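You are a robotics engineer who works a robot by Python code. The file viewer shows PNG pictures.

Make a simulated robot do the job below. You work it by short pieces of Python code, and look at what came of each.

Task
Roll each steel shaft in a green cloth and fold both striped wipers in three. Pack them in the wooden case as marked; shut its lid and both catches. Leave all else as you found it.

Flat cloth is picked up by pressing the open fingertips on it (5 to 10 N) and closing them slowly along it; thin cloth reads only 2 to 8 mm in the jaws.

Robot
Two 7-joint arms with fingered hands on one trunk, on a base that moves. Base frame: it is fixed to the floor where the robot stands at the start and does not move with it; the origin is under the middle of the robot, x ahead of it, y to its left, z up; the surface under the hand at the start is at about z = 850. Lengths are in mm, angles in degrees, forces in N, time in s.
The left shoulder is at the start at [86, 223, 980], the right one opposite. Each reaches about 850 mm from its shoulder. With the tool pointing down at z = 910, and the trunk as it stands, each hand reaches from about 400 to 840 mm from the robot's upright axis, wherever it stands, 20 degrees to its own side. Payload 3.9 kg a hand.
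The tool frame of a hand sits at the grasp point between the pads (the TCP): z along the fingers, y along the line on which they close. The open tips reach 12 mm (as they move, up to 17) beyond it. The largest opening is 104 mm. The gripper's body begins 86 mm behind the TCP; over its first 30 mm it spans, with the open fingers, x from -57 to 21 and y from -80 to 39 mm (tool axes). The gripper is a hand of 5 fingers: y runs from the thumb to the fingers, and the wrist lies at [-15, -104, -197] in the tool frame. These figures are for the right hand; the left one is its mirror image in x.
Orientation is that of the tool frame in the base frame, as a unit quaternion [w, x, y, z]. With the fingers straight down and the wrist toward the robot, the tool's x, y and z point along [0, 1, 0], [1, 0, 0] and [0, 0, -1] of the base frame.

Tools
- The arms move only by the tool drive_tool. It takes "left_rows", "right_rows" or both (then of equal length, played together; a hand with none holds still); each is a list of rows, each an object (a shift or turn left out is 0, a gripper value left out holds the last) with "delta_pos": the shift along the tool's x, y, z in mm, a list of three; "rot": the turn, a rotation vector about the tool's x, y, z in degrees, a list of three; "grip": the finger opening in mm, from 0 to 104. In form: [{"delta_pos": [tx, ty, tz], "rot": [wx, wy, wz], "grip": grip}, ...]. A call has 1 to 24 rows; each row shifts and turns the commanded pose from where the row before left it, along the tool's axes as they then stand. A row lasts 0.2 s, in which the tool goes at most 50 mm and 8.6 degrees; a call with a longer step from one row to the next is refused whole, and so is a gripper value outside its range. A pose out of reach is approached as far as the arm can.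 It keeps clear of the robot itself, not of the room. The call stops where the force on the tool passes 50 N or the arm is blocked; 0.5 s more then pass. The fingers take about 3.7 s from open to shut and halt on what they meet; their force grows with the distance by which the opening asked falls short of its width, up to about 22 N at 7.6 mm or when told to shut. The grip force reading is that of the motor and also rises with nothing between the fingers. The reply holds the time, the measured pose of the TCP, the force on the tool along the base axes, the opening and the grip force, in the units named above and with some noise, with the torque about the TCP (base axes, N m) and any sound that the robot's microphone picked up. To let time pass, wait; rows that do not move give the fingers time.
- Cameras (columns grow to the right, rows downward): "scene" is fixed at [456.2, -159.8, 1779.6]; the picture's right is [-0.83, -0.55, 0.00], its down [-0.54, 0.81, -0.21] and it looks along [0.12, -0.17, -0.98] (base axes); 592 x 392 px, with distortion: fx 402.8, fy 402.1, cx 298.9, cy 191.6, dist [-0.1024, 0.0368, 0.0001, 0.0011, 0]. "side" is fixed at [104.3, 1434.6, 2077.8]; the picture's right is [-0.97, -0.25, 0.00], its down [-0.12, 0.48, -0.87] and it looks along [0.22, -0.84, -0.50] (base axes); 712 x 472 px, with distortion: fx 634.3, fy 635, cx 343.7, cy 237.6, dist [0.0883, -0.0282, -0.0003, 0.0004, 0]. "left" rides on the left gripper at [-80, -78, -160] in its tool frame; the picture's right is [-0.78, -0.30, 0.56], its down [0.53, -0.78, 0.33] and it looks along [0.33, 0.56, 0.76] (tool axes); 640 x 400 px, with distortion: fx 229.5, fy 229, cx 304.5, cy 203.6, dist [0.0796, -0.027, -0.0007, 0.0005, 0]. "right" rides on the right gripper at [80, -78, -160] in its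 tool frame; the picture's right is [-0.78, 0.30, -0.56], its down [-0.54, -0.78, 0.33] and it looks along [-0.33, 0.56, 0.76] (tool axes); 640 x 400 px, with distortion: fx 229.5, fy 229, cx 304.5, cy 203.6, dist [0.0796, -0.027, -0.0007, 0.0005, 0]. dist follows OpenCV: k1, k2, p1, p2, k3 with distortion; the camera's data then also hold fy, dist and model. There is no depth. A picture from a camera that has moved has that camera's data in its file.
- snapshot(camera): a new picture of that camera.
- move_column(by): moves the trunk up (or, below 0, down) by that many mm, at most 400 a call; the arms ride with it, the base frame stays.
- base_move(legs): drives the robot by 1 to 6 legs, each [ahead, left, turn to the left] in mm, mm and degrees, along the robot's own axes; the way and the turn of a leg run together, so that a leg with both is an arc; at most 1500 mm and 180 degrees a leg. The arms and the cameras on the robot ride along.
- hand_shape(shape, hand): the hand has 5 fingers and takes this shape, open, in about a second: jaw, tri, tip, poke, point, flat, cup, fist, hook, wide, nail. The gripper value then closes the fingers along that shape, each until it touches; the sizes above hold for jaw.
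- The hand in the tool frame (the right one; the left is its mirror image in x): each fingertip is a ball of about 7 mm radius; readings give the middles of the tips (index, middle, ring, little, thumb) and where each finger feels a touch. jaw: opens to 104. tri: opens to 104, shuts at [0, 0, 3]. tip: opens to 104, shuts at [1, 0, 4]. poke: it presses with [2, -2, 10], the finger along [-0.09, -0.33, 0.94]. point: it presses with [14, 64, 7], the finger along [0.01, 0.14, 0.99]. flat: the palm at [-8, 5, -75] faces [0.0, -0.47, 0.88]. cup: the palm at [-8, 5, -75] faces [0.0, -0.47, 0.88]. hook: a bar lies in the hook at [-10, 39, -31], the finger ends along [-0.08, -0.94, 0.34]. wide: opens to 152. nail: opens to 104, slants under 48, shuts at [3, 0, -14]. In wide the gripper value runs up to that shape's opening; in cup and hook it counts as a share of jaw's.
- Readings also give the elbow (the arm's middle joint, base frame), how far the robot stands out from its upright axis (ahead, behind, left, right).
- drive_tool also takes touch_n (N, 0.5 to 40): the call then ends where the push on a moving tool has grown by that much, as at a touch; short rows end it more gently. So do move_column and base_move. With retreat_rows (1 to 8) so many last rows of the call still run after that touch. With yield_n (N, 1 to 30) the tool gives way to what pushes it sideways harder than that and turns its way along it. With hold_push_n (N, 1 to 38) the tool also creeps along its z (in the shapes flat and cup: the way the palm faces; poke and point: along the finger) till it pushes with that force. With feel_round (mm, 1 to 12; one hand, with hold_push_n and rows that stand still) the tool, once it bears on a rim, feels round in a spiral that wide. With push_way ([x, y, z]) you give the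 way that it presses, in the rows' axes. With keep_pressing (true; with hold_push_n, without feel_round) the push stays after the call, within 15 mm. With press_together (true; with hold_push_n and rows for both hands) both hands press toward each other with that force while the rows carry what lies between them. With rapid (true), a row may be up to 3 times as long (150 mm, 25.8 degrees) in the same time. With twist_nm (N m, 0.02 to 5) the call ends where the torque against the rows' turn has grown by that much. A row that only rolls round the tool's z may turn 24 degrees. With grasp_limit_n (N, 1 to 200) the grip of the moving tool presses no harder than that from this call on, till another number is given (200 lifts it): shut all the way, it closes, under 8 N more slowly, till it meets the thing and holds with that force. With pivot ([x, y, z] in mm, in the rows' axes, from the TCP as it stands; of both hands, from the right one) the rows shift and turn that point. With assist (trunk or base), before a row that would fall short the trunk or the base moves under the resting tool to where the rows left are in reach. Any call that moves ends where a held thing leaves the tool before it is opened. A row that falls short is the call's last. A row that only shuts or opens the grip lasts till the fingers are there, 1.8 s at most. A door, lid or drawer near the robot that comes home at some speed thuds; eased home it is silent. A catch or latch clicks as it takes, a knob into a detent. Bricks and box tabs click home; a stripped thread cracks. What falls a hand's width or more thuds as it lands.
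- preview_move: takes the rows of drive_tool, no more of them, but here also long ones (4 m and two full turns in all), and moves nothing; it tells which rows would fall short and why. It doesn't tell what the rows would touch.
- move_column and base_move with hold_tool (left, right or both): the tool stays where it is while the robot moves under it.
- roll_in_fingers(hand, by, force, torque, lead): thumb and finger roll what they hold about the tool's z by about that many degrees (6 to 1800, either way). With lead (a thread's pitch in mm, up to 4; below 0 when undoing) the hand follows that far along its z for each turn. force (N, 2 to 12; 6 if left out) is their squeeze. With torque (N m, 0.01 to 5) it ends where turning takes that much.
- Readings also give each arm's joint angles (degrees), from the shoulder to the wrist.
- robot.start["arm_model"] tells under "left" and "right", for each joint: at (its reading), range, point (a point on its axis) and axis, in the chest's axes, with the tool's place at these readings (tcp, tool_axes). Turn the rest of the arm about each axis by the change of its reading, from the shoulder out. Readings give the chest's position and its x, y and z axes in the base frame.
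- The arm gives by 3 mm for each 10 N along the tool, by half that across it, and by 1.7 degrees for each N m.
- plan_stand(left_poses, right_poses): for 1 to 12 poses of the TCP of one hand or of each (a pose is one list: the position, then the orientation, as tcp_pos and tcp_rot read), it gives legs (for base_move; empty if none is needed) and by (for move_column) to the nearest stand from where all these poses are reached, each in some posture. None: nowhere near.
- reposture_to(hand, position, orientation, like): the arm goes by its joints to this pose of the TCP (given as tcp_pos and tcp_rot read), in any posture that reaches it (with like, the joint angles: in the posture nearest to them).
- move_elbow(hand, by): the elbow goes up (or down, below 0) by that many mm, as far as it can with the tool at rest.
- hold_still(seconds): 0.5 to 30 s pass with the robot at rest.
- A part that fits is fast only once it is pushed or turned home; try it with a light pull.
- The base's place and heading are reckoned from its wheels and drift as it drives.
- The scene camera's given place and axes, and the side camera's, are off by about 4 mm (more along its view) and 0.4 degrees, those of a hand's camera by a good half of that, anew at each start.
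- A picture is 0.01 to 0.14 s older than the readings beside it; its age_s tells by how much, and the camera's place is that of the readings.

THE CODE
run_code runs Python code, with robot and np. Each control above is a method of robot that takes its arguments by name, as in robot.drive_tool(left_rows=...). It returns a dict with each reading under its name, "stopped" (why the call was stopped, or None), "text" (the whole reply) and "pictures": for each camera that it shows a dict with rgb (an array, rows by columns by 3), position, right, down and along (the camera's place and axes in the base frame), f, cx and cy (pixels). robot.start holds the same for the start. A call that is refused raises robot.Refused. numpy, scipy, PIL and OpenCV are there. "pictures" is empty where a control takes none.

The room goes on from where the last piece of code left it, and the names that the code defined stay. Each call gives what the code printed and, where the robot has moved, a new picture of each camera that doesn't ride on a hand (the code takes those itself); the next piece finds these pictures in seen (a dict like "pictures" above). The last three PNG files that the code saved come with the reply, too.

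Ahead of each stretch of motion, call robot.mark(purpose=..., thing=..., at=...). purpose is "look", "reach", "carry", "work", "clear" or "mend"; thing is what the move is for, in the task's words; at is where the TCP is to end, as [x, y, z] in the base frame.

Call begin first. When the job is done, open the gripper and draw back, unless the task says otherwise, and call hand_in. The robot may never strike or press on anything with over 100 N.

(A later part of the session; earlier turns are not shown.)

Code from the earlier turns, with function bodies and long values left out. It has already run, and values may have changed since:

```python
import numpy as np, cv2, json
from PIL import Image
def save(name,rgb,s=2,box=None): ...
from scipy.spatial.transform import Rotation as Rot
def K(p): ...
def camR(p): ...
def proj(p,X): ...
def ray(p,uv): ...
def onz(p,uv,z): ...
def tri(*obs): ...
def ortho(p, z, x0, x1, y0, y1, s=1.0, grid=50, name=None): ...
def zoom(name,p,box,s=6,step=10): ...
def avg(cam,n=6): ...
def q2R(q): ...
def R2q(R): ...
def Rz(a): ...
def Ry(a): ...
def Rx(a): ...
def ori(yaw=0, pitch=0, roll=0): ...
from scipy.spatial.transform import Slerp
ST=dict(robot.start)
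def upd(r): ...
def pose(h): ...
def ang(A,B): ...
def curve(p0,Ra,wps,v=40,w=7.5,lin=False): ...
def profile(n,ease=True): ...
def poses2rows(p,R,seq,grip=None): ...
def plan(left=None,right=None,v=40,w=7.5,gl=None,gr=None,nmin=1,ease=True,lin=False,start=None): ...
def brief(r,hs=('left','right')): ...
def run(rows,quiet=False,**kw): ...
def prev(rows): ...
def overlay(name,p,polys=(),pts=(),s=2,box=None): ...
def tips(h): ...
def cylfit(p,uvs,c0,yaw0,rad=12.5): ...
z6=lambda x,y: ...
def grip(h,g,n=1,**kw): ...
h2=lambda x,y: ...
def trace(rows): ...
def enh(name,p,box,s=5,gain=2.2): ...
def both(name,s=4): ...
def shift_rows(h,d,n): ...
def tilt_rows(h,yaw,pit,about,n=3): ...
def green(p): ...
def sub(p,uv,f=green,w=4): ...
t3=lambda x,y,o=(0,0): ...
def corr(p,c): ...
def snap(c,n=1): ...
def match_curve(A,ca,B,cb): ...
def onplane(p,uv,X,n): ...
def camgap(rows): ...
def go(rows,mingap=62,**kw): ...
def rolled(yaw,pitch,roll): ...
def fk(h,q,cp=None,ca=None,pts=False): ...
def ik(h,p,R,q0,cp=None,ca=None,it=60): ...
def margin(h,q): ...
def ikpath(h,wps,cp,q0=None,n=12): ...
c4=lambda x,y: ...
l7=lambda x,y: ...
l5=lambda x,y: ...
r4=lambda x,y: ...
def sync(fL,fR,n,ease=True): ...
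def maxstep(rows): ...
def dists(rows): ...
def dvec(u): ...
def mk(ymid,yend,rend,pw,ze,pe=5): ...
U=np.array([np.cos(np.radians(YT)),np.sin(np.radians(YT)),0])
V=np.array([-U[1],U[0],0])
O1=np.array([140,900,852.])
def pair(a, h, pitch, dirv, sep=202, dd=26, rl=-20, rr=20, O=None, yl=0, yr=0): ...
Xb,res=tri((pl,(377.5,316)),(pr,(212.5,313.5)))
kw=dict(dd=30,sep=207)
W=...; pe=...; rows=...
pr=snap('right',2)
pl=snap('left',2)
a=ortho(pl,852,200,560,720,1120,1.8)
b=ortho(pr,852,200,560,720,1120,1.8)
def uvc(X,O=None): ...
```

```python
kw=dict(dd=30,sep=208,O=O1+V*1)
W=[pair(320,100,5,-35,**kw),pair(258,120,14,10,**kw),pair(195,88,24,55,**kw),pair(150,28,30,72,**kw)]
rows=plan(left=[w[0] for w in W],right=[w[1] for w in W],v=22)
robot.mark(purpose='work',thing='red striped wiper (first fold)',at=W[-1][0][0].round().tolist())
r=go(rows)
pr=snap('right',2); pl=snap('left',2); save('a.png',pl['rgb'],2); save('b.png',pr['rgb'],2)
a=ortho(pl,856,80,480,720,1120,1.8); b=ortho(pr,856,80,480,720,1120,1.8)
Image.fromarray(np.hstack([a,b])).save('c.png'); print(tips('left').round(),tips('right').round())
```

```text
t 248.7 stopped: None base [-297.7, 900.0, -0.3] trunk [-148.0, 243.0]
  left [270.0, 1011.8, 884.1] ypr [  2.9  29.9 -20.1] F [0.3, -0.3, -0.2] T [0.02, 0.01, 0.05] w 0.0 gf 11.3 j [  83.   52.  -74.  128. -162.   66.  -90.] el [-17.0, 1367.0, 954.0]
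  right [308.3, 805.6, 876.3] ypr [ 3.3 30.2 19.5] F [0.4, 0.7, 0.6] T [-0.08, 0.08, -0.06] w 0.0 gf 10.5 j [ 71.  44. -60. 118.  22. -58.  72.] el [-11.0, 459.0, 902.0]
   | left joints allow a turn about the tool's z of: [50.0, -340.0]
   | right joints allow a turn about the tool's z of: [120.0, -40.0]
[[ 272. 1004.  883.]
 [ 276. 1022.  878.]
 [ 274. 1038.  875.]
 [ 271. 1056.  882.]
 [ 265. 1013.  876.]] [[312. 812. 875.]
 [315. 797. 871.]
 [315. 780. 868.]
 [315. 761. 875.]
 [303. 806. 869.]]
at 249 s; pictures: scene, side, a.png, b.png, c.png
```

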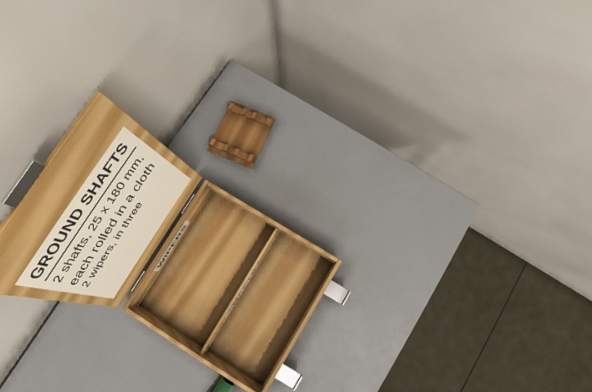

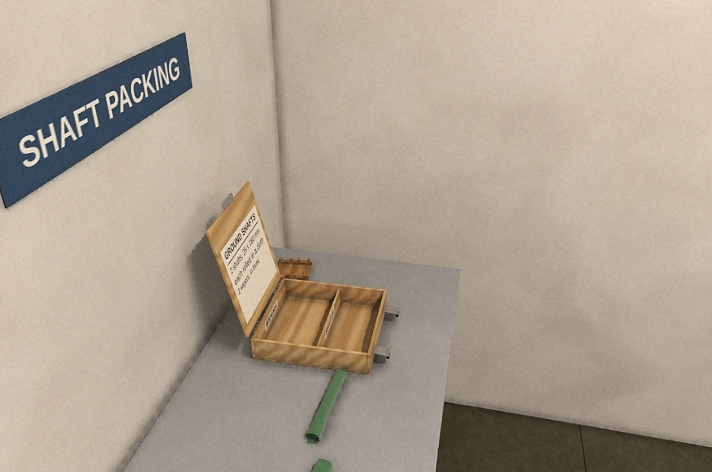

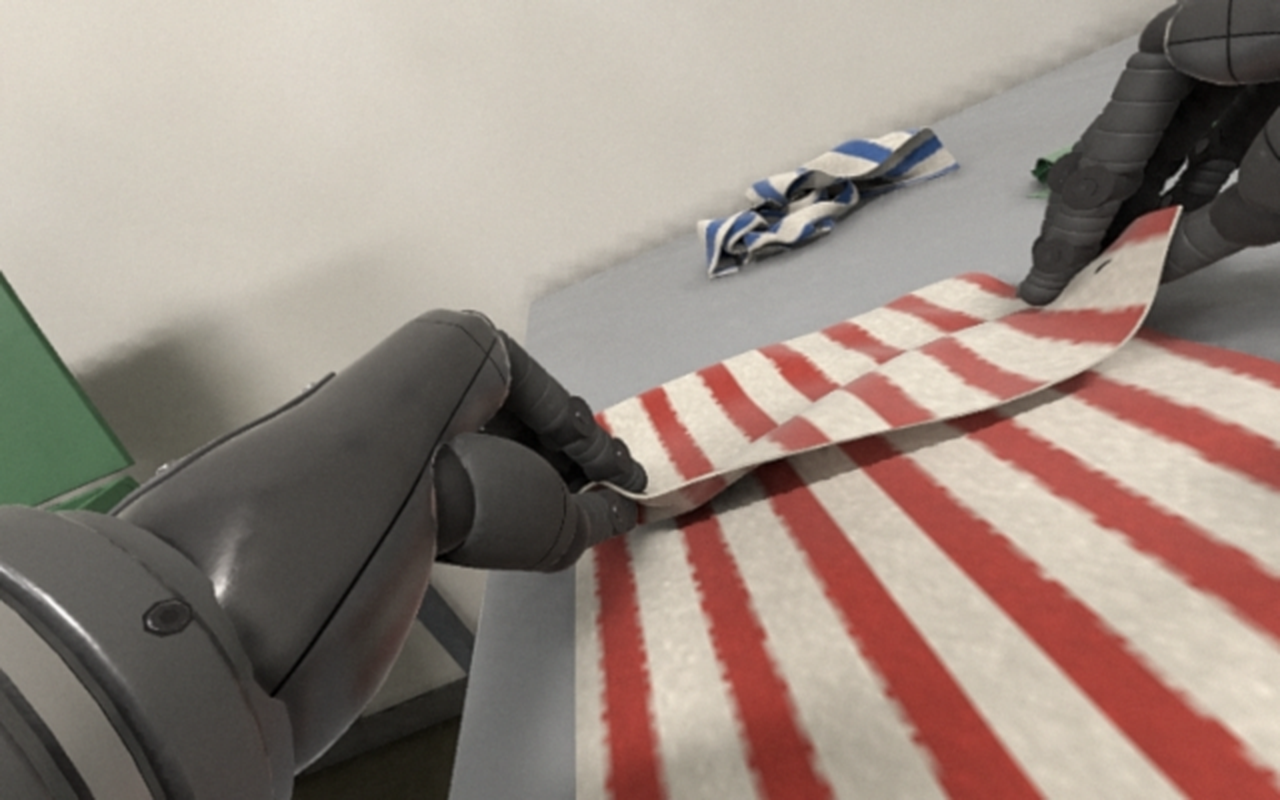

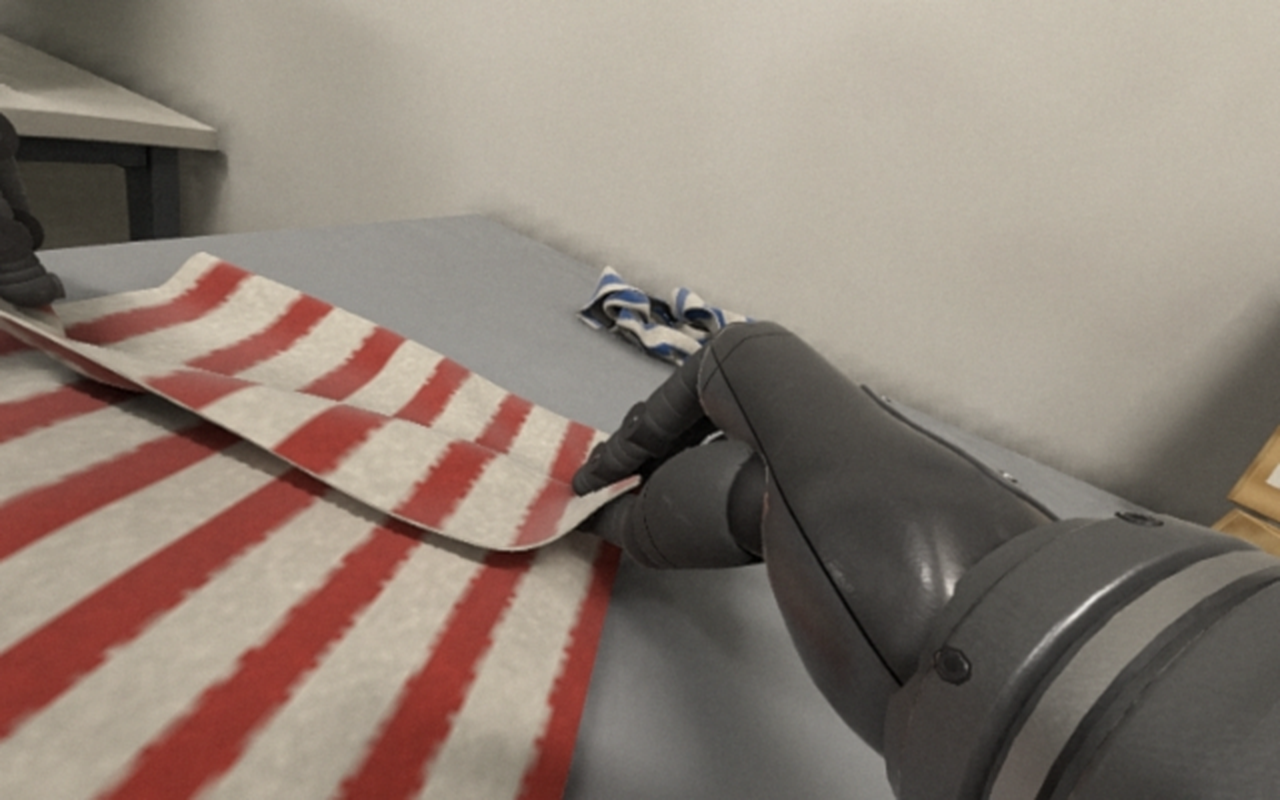

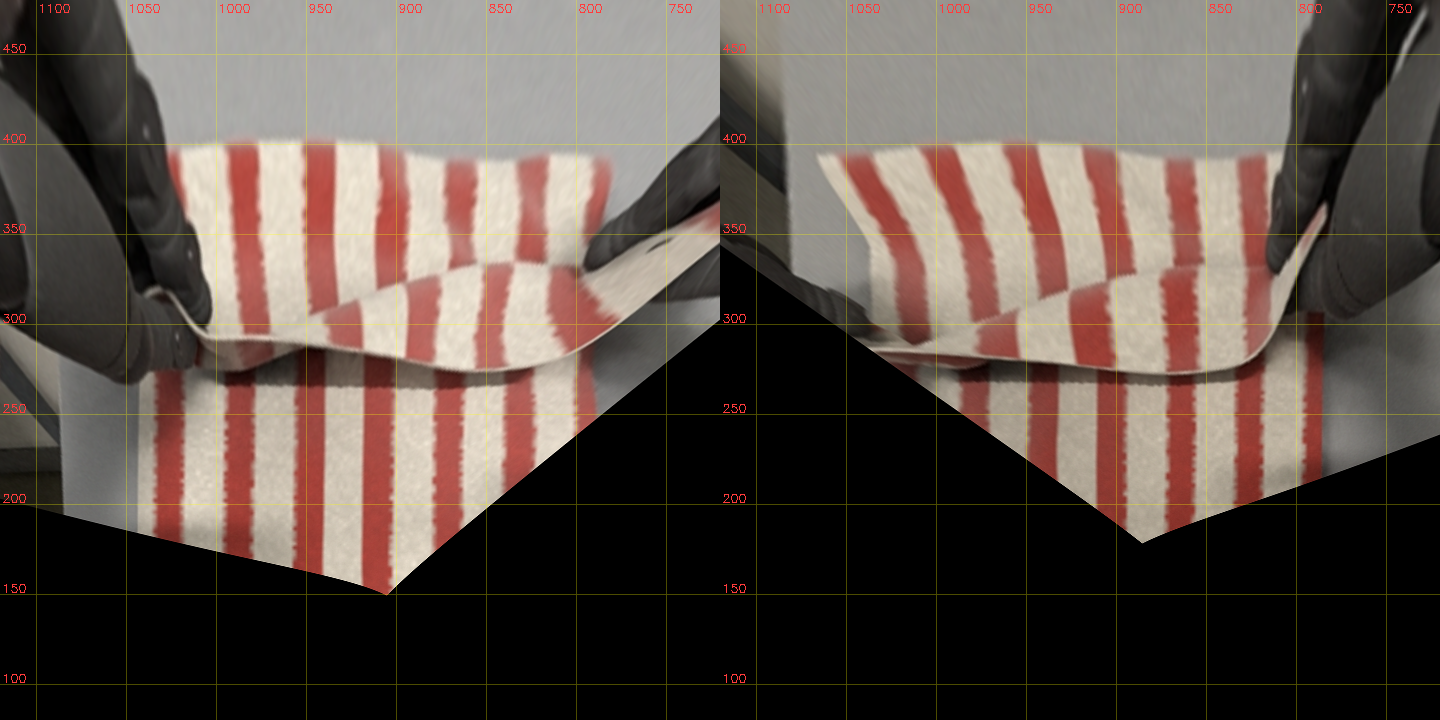

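```python
pL,RL=pose('left'); pR,RR=pose('right')
WL=[(pL+[-32,0,28],RL),((165,1012,945),ori(-12,20,-15))]; WR=[(pR+[-45,0,34],RR),((172,812,945),ori(12,20,15))]
rel={'left_rows':shift_rows('left',(0,0,4),3),'right_rows':shift_rows('right',(0,0,5),3)}
for k in rel: rel[k][0]['grip']=44.0
st={h:trace(rel)[h][-1] for h in('left','right')}
rows=plan(left=WL,right=WR,v=22,start=st)
rows={k:rel[k]+rows[k] for k in rows}
robot.mark(purpose='clear',thing='red striped wiper',at=[165,1012,945])
r=go(rows)
pr=snap('right',2); pl=snap('left',2); save('a.png',pl['rgb'],2); save('b.png',pr['rgb'],2)
a=ortho(pl,854,60,460,720,1120,1.8); b=ortho(pr,854,60,460,720,1120,1.8)
Image.fromarray(np.hstack([a,b])).save('c.png')
```

```text
t 251.6 stopped: None base [-297.7, 900.0, -0.3] trunk [-148.0, 243.0]
  left [165.2, 1011.7, 944.6] ypr [-12.1  20.3 -14.9] F [0.3, -0.3, -0.3] T [0.02, 0.0, 0.04] w 43.7 gf 0.1 j [  96.   60.  -67.  140. -127.   69. -105.] el [-45.0, 1396.0, 1010.0]
  right [171.3, 812.0, 945.5] ypr [12.2 19.9 15. ] F [0.7, 0.8, 0.7] T [-0.14, 0.13, -0.04] w 44.2 gf 0.1 j [ 85.  49. -55. 138.  50. -80.  71.] el [-8.0, 438.0, 966.0]
   | left joints allow a turn about the tool's z of: [40.0, -310.0]
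   | right joints allow a turn about the tool's z of: [90.0, -240.0]
at 252 s; pictures: scene, side, a.png, b.png, c.png
```

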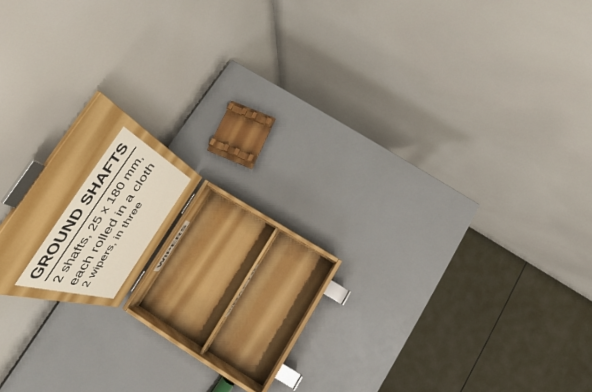

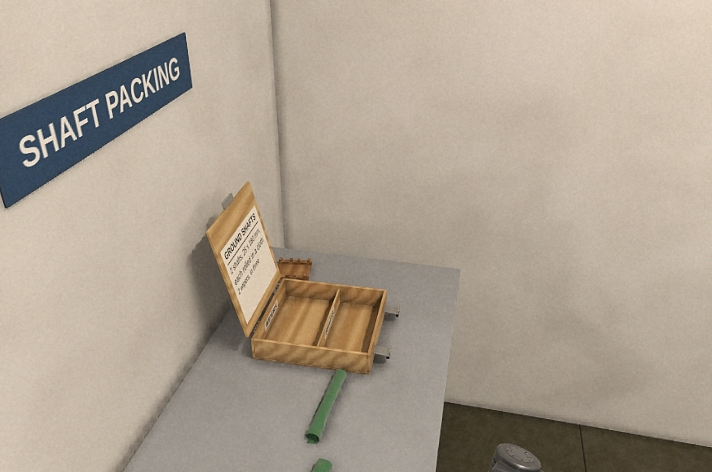

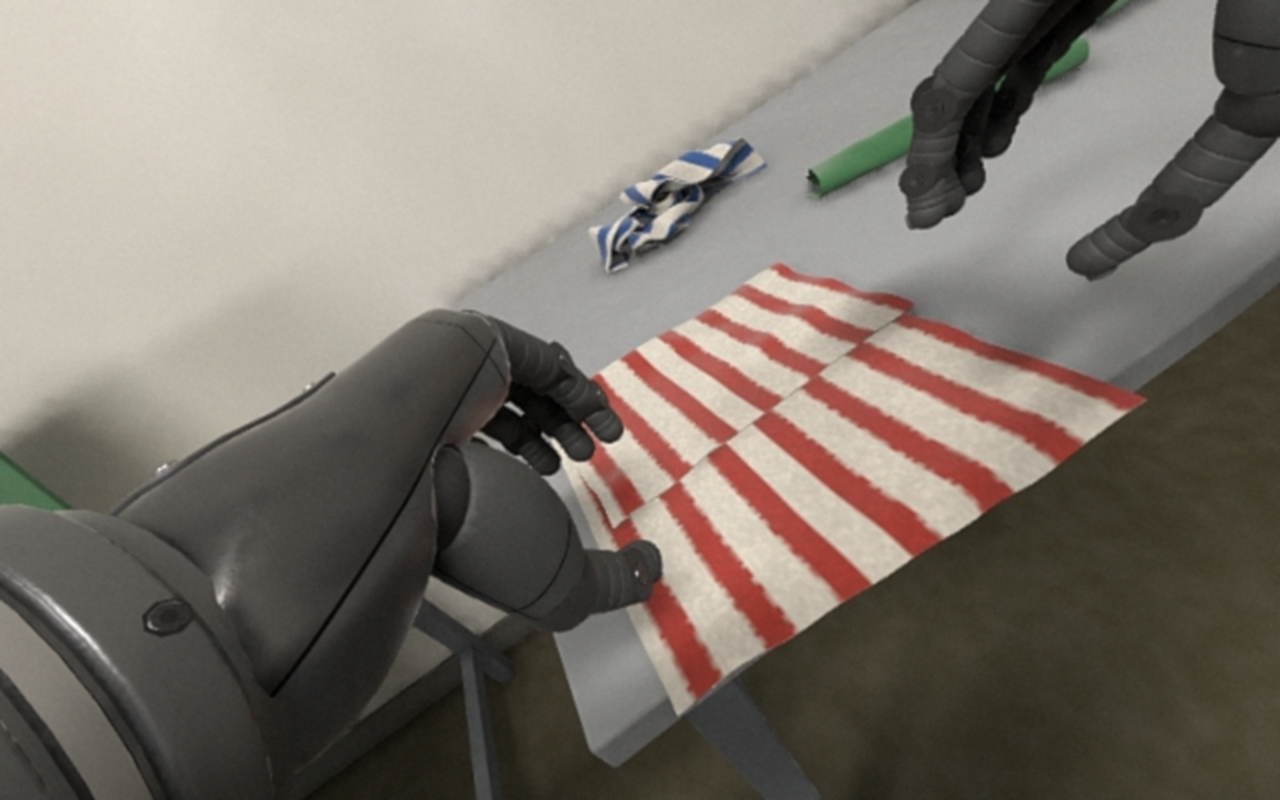

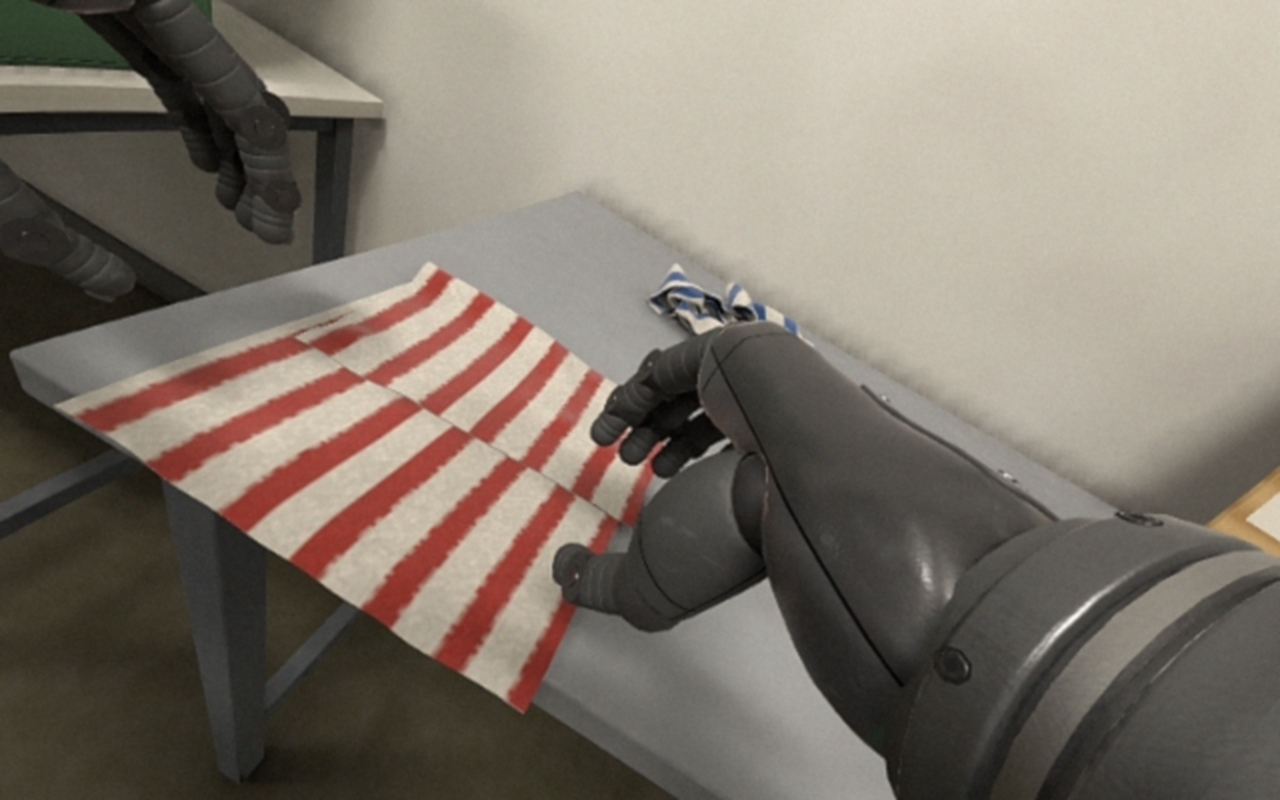

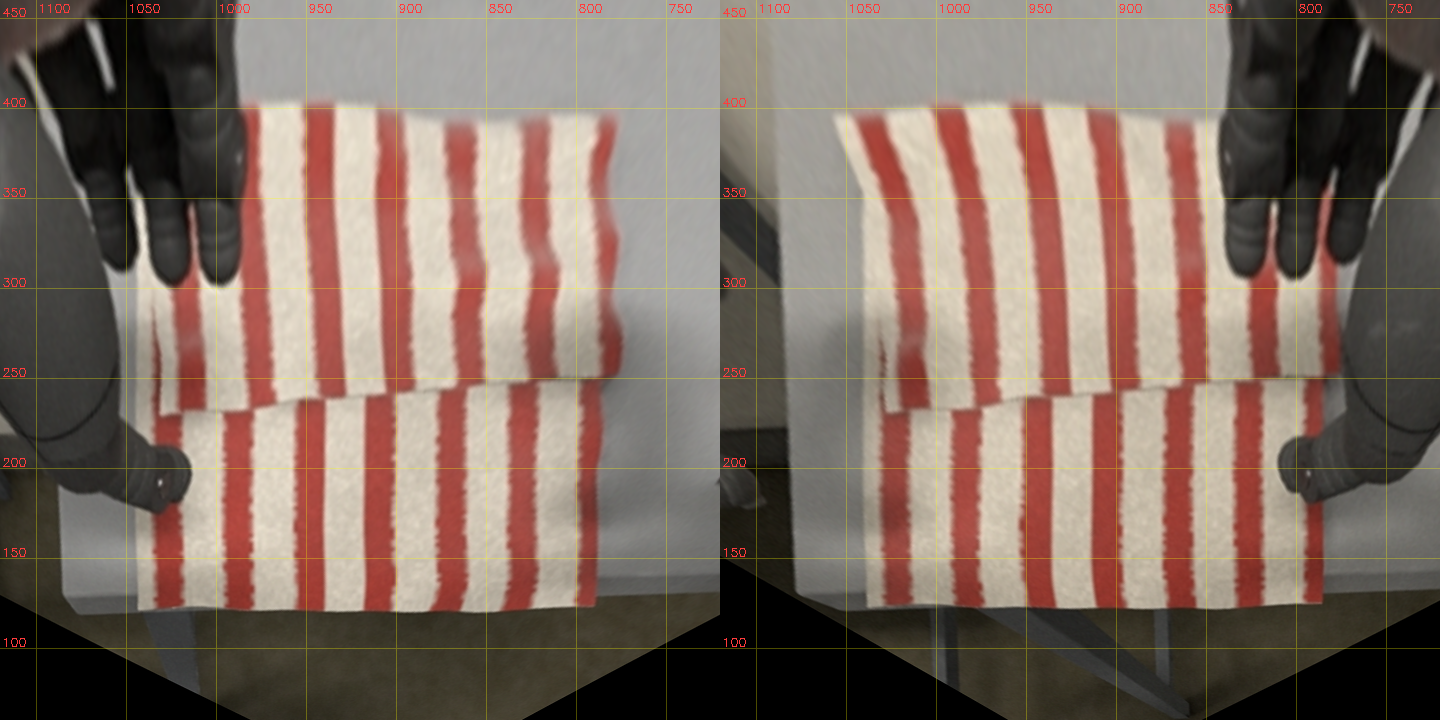

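```python
print('C',tri((pl,h2(679,717)),(pr,h2(55,407)))); print('D',tri((pl,h2(1146,400)),(pr,h2(524,713))))
print('tablecorner',tri((pl,h2(590,747)),(pr,h2(10,353))))
for nm,a,b in [('s1',(697,700),(77,417)),('s2',(768,650),(148,463)),('s6',(1058,464),(434,657)),('s7',(1128,411),(506,702))]:
    print(nm,tri((pl,h2(*a)),(pr,h2(*b))))
enh('a.png',pl,(280,330,400,400),10,1.3); enh('b.png',pr,(230,310,360,400),10,1.6)
def P7(p,R): return [float(x) for x in p]+[float(x) for x in R2q(R)]
Lp=[P7((85,1012,852),ori(-8,32,-8)),P7((345,1012,885),ori(-8,-5,-12))]; Rp=[P7((88,812,852),ori(8,32,8)),P7((345,812,885),ori(8,-5,12))]
print(robot.plan_stand(left_poses=Lp,right_poses=Rp)['text'])
for dx,dz in [(-264,1028),(-290,1110),(-305,1170),(-374,1028)]:
    cp=np.array([dx,899.7,dz])
    print(dx,dz,ikpath('left',[((85,1012,852),ori(-8,32,-8))],cp),ikpath('left',[((345,1012,885),ori(-8,-5,-12))],cp))
```

```text
C (array([ 124.8, 1044.7,  846. ]), array([0.8, 0.8]))
D (array([126.6, 785.1, 848.5]), array([0.8, 0.8]))
tablecorner (array([ 135.3, 1088.4,  844.2]), array([0.6, 0.6]))
s1 (array([ 126.1, 1033.9,  846.7]), array([0.9, 0.9]))
s2 (array([126.6, 994.6, 846.2]), array([0.9, 0.9]))
s6 (array([126.5, 833.2, 843.1]), array([0.8, 0.8]))
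s7 (array([126.7, 794.5, 848.2]), array([0.4, 0.4]))
legs: [[75.0, 0.0, 0.0]]
by: 200.0
-264 1028 (array([  87.,   51.,  -78.,  141., -146.,   78., -100.]), np.float64(94.3), array([ -10., 1366.,  967.])) (array([  99.,   34.,  -75.,   83., -107.,   73., -134.]), np.float64(1.0), array([  58., 1288., 1013.]))
-290 1110 (array([  -3.,   18.,   -9.,  141., -161.,   50., -169.]), np.float64(42.9), array([-315., 1221.,  794.])) (array([  93.,   31.,  -79.,   76., -111.,   63., -137.]), np.float64(0.3), array([  36., 1276., 1061.]))
-305 1170 (array([  -6.,   19.,   -9.,  136., -161.,   44., -169.]), np.float64(35.8), array([-346., 1230.,  861.])) (array([  89.,   28.,  -82.,   70., -111.,   55., -139.]), np.float64(0.4), array([  24., 1262., 1099.]))
-374 1028 (array([  60.,   50.,  -53.,  140., -161.,   74., -113.]), np.float64(18.2), array([-163., 1366.,  882.])) (array([ 103.,   14.,  -74.,   39., -102.,   67., -159.]), np.float64(0.7), array([ -14., 1185., 1030.]))
at 252 s; pictures: scene, side, a.png, b.png
```

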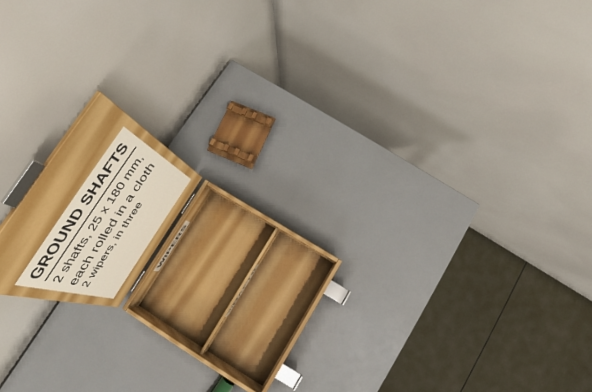

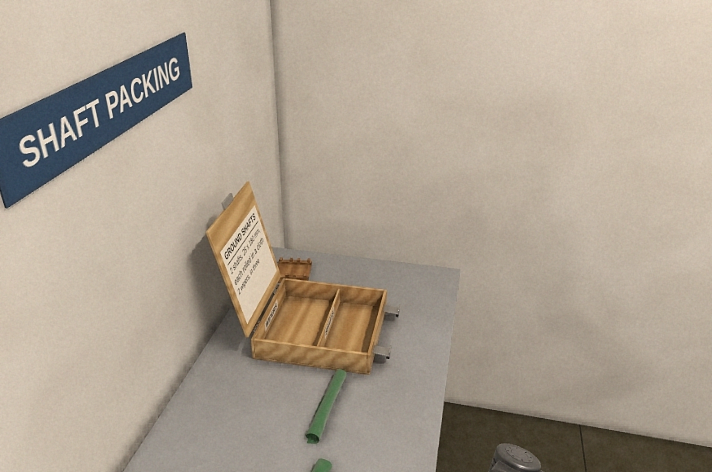

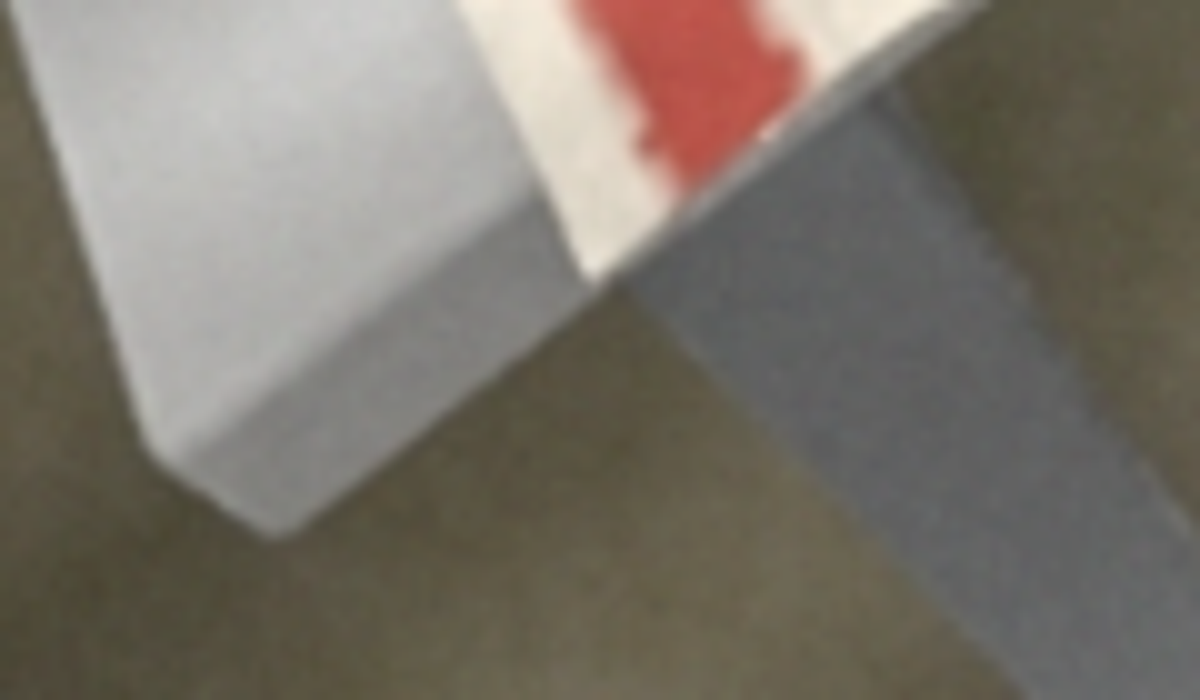

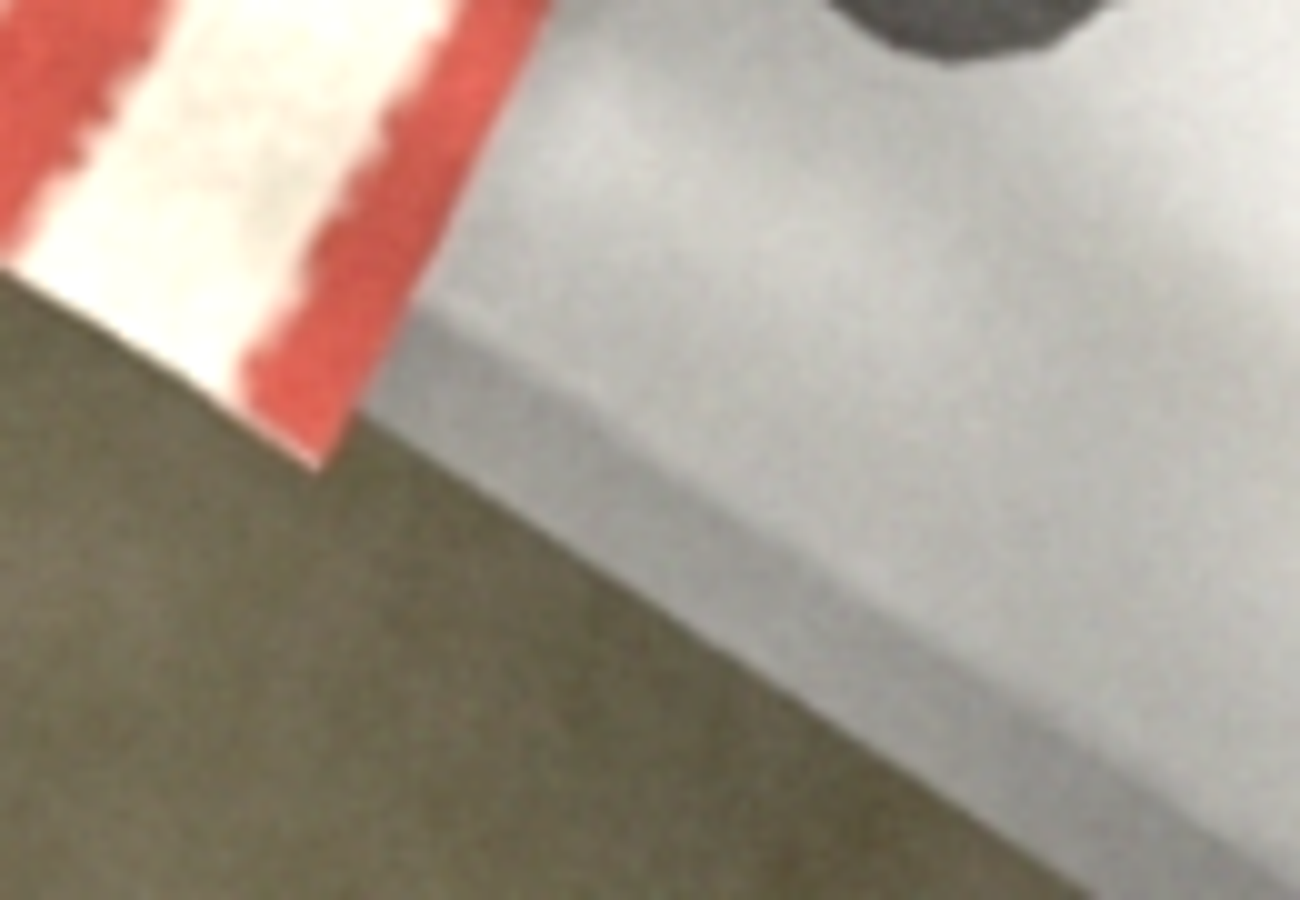

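```python
print([onz(pr,(u-.5,v-.5),z).round(1) for (u,v) in [(272,340.5),(335,382)] for z in (850,846)],[onz(pl,(u-.5,v-.5),z).round(1) for (u,v) in [(333,349),(297,376)] for z in (850,846)])
for dx in (-120,-150,-170):
  cp=np.array(ST['chest position'])+[dx,0,0]
  q0=ST['left_joint angles']
  for o in [(-8,30,-8),(-20,30,-5),(0,28,-15)]:
    R=ori(*o); q=np.array(q0,float); p0,Ra=pose('left'); p0=p0+[dx,0,0]; sl=Slerp([0,1],Rot.from_matrix([Ra,R])); w=0
    for u in np.linspace(0,1,10): q,e,el=ik('left',p0+(np.array([110,1012,850])-p0)*u,sl(u).as_matrix(),q,cp); w=max(w,e)
    q2,e2,_=ik('left',(345,1012,885),ori(o[0],0,-12),q,cp,it=200)
    print(dx,o,q.round(),round(w,1),q2.round(),round(e2,1))
```

```text
[array([142.7, 783.4, 850. ]), array([144.6, 782.8, 846. ]), array([145.3, 713.3, 850. ]), array([147.2, 711.5, 846. ])] [array([ 131.6, 1045.8,  850. ]), array([ 133.5, 1046.5,  846. ]), array([ 130.6, 1085.3,  850. ]), array([ 132.4, 1086.7,  846. ])]
-120 (-8, 30, -8) [  69.   51.  -63.  133. -161.   70. -109.] 9.9 [  98.   15.  -63.   44. -114.   66. -158.] 0.5
-120 (-20, 30, -5) [  80.   57.  -77.  132. -160.   54. -109.] 1.0 [ 104.   18.  -83.   44.  -90.   58. -169.] 12.4
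-120 (0, 28, -15) [  84.   53.  -80.  133. -161.   70.  -91.] 9.6 [ 102.   17.  -78.   48. -109.   62. -144.] 0.3
-150 (-8, 30, -8) [  71.   49.  -65.  127. -161.   66. -110.] 6.9 [ 105.    7.  -82.   23.  -91.   58. -169.] 2.6
-150 (-20, 30, -5) [  81.   55.  -77.  126. -158.   51. -111.] 1.0 [ 105.   15.  -85.   38.  -90.   54. -169.] 28.1
-150 (0, 28, -15) [  83.   51.  -78.  127. -161.   66.  -93.] 6.7 [ 103.    8.  -75.   28. -106.   60. -156.] 0.5
-170 (-8, 30, -8) [  73.   48.  -66.  123. -161.   64. -110.] 5.0 [ 105.    5.  -84.   20.  -90.   54. -169.] 15.5
-170 (-20, 30, -5) [  82.   53.  -76.  121. -156.   49. -113.] 1.0 [ 105.   13.  -86.   34.  -90.   52. -169.] 39.2
-170 (0, 28, -15) [  83.   49.  -77.  123. -161.   64.  -95.] 4.8 [ 106.   -2.  -72.    7. -103.   56. -168.] 7.0
at 252 s; pictures: none, as the robot has not moved
```

```python
robot.mark(purpose='reach',thing='near edge of red wiper',at=[45,1012,945])
r=upd(robot.base_move(legs=[[-120,0,0]])); brief(r)
pr=snap('right',3); pl=snap('left',3); save('a.png',pl['rgb'],2); save('b.png',pr['rgb'],2)
a=ortho(pl,850,60,260,720,1120,3.2,grid=20); b=ortho(pr,850,60,260,720,1120,3.2,grid=20)
Image.fromarray(np.vstack([a,b])).save('c.png')
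```

```text
t 253.3 stopped: None base [-415.8, 897.2, -0.2] trunk [-149.0, 242.0]
  left [43.8, 1012.9, 945.3] ypr [-12.   20.4 -14.9] F [0.3, -0.2, -0.3] T [0.01, 0.0, 0.03] w 43.7 gf 0.1 j [  96.   60.  -67.  140. -127.   69. -105.] el [-166.0, 1397.0, 1010.0]
  right [50.1, 812.5, 945.6] ypr [12.2 20.  15.1] F [0.0, 0.6, 0.6] T [-0.1, 0.04, -0.07] w 44.2 gf 0.1 j [ 85.  50. -55. 138.  50. -80.  71.] el [-129.0, 438.0, 965.0]
at 253 s; pictures: scene, side, a.png, b.png, c.png
```

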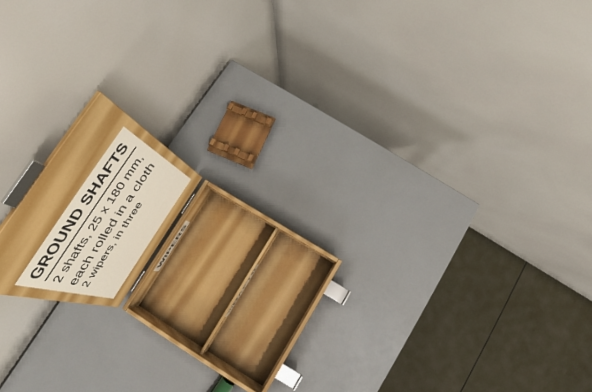

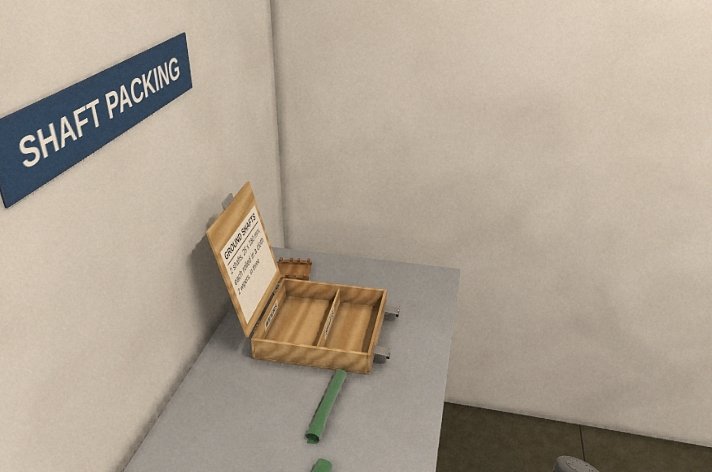

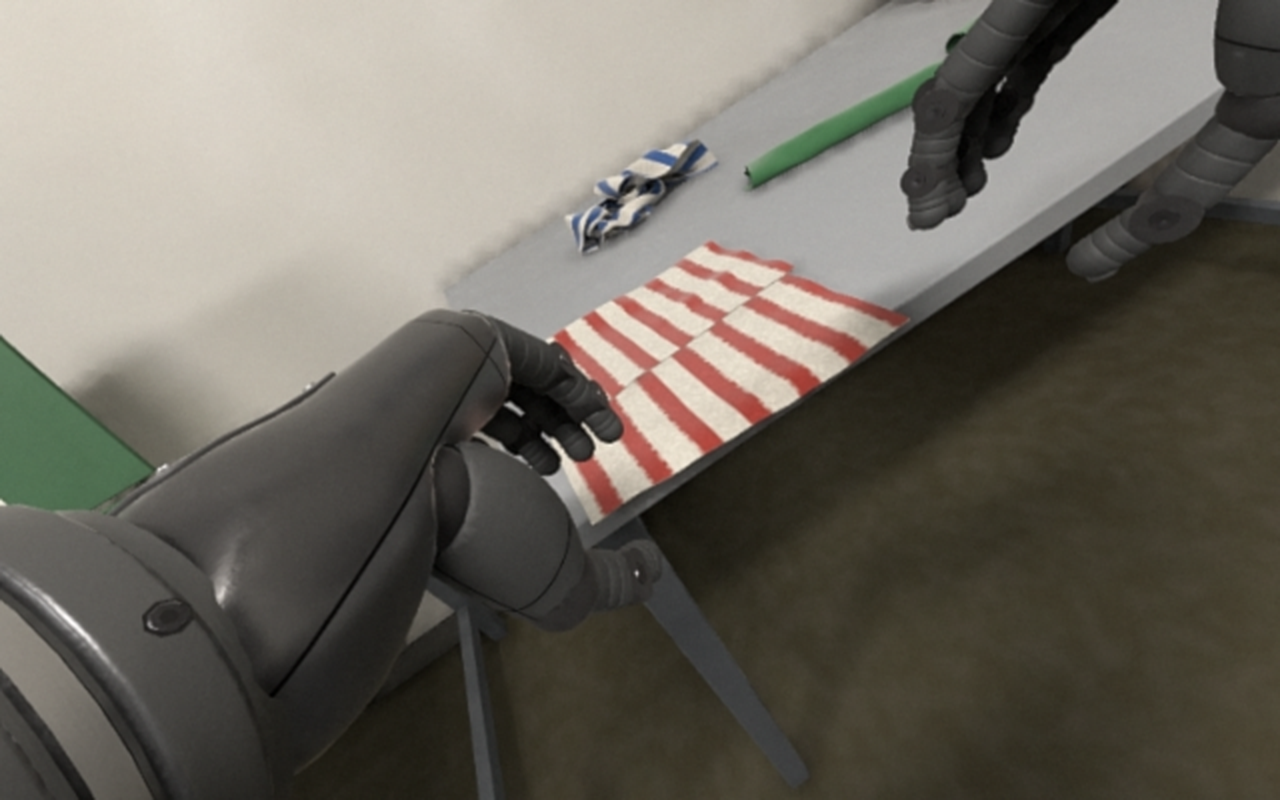

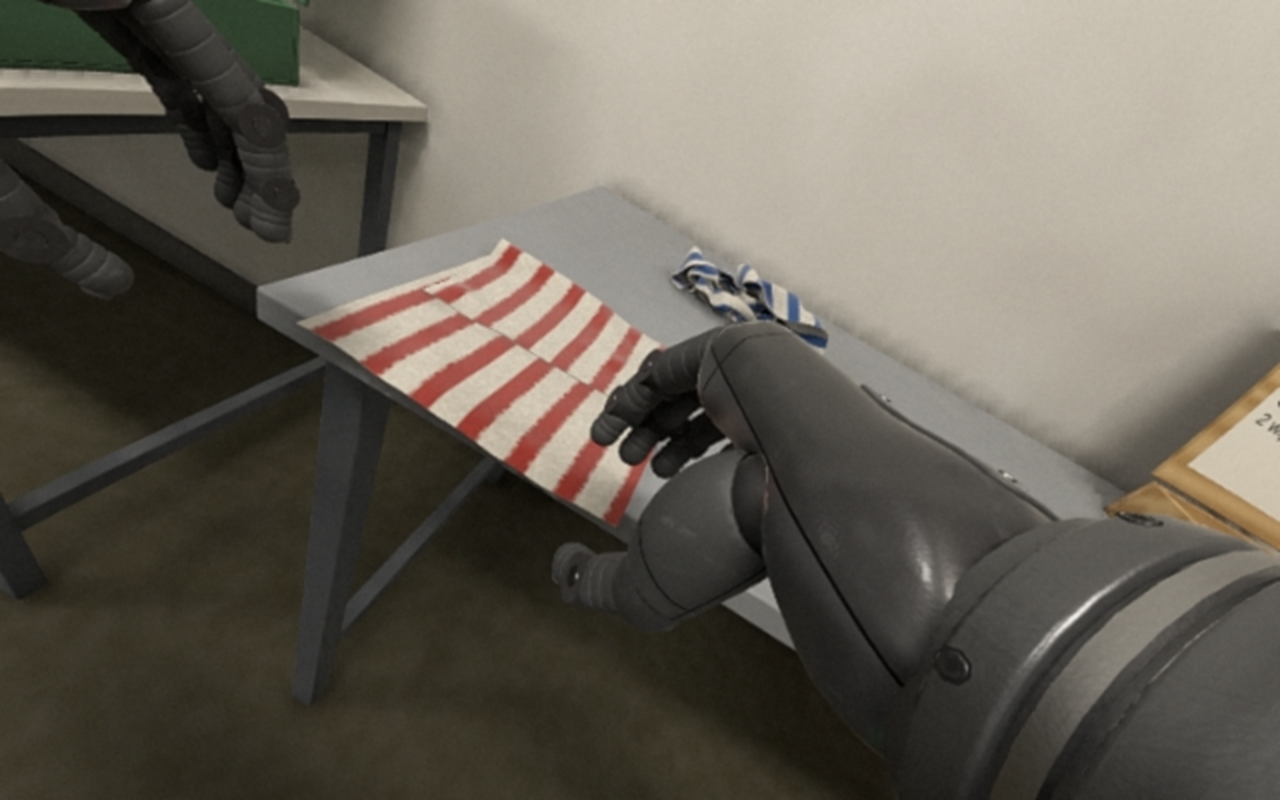

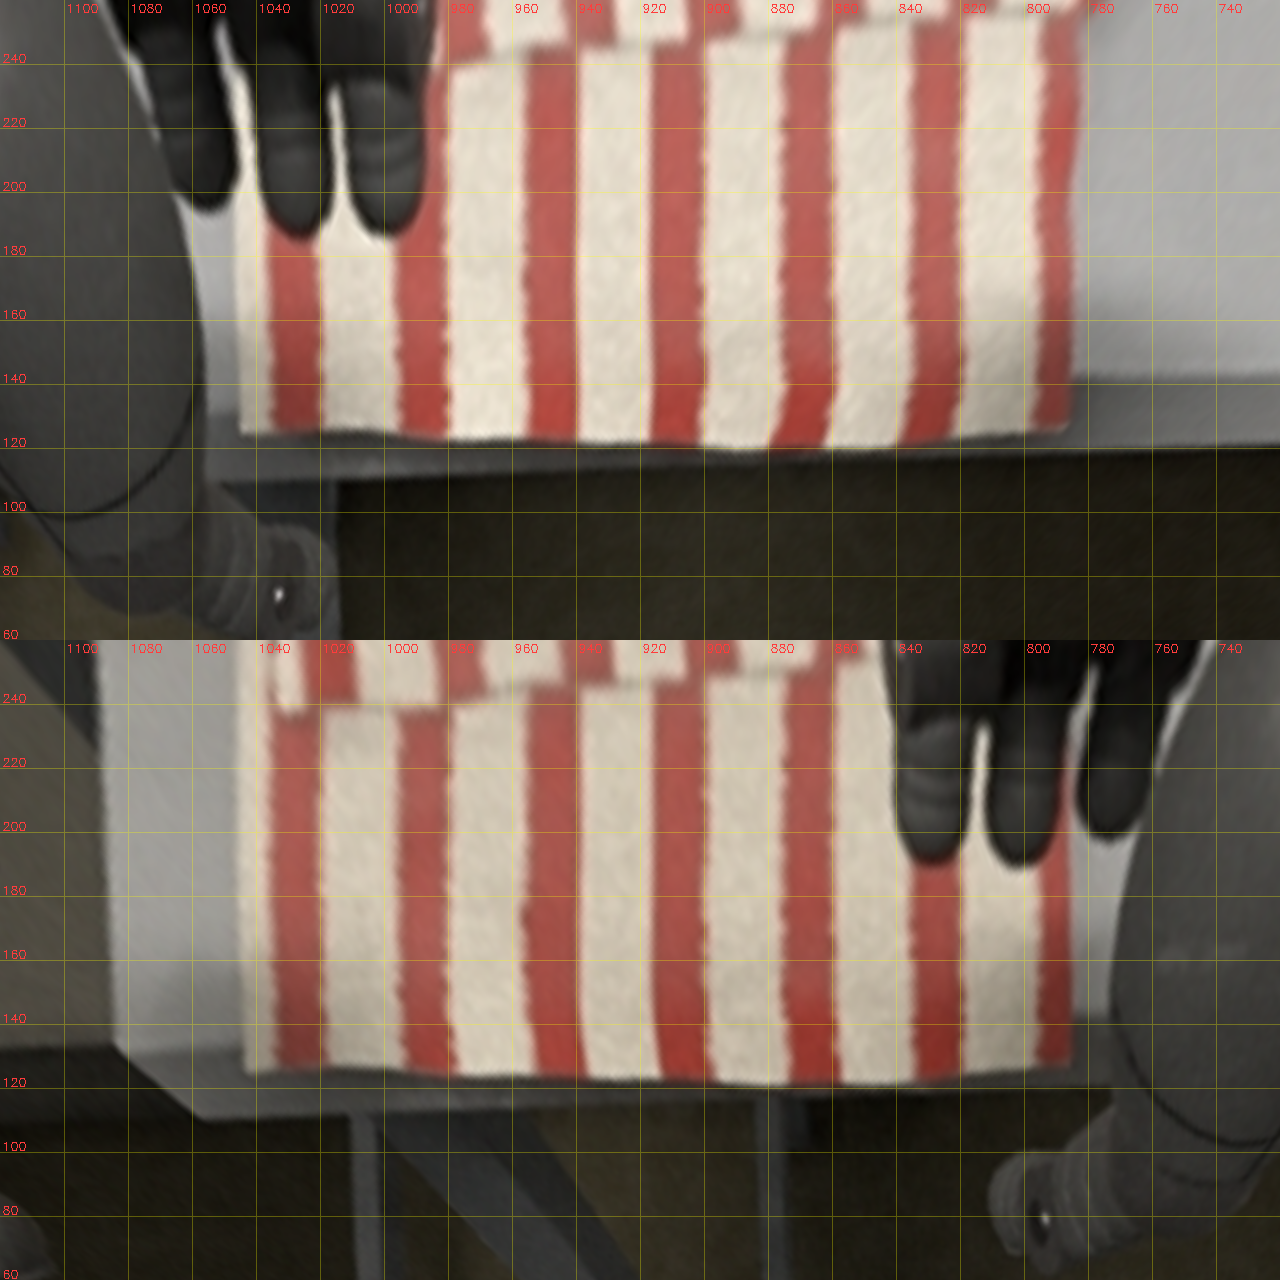

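```python
RLp=ori(-14,28,-6); RRp=ori(10,28,6)
def th(R,w): return R@np.array([0,-(w/2+8),2])
xl,xr=133.0,141.5
TL=np.array([xl-12,1024,835.])-th(RLp,52); TR=np.array([xr-13,806,833.5])-th(RRp,52)
print(TL,TR)
rows=plan(left=[(TL+[-30,0,8],RLp),(TL,RLp)],right=[(TR+[-32,0,7],RRp),(TR,RRp)],v=20,gl=52,gr=52)
robot.mark(purpose='reach',thing='near edge of red wiper',at=TL.round().tolist())
r=go(rows); print(tips('left').round(1),tips('right').round(1))
pr=snap('right',2); pl=snap('left',2)
def near(name,g=1.3):
    a=np.asarray(pl['rgb'])[170:340,240:480]; b=np.asarray(pr['rgb'])[170:340,150:390]
    im=(255*np.clip(np.hstack([a,b])/255*g,0,1)**.8).astype(np.uint8); save(name,im,3)
near('a.png')
```

```text
[ 149.27300317 1017.1662055   852.71825456] [157.18083296 810.84492271 851.21825456]
t 256.4 stopped: None base [-416.0, 897.2, -0.2] trunk [-149.0, 242.0]
  left [150.0, 1017.3, 852.3] ypr [-13.9  27.8  -6. ] F [0.2, -0.4, -0.2] T [0.03, 0.0, 0.06] w 49.9 gf 0.0 j [  82.   53.  -76.  125. -157.   58. -108.] el [-143.0, 1372.0, 954.0]
  right [158.5, 811.0, 850.5] ypr [ 9.7 28.   6. ] F [0.5, 0.8, 0.8] T [-0.11, 0.11, -0.07] w 50.6 gf 0.0 j [ 74.  43. -66. 122.  18. -69.  68.] el [-121.0, 468.0, 908.0]
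   | left joints allow a turn about the tool's z of: [40.0, -320.0]
   | right joints allow a turn about the tool's z of: [60.0, -50.0]
[[ 177.9 1003.7  864.5]
 [ 183.7 1020.1  863.1]
 [ 185.8 1037.   864.8]
 [ 187.6 1053.9  875.6]
 [ 123.3 1023.5  834.2]] [[188.1 822.8 863.3]
 [190.7 806.4 861.5]
 [194.1 789.4 863.7]
 [193.1 772.2 873.8]
 [130.9 806.7 833. ]]
at 256 s; pictures: scene, side, a.png
```

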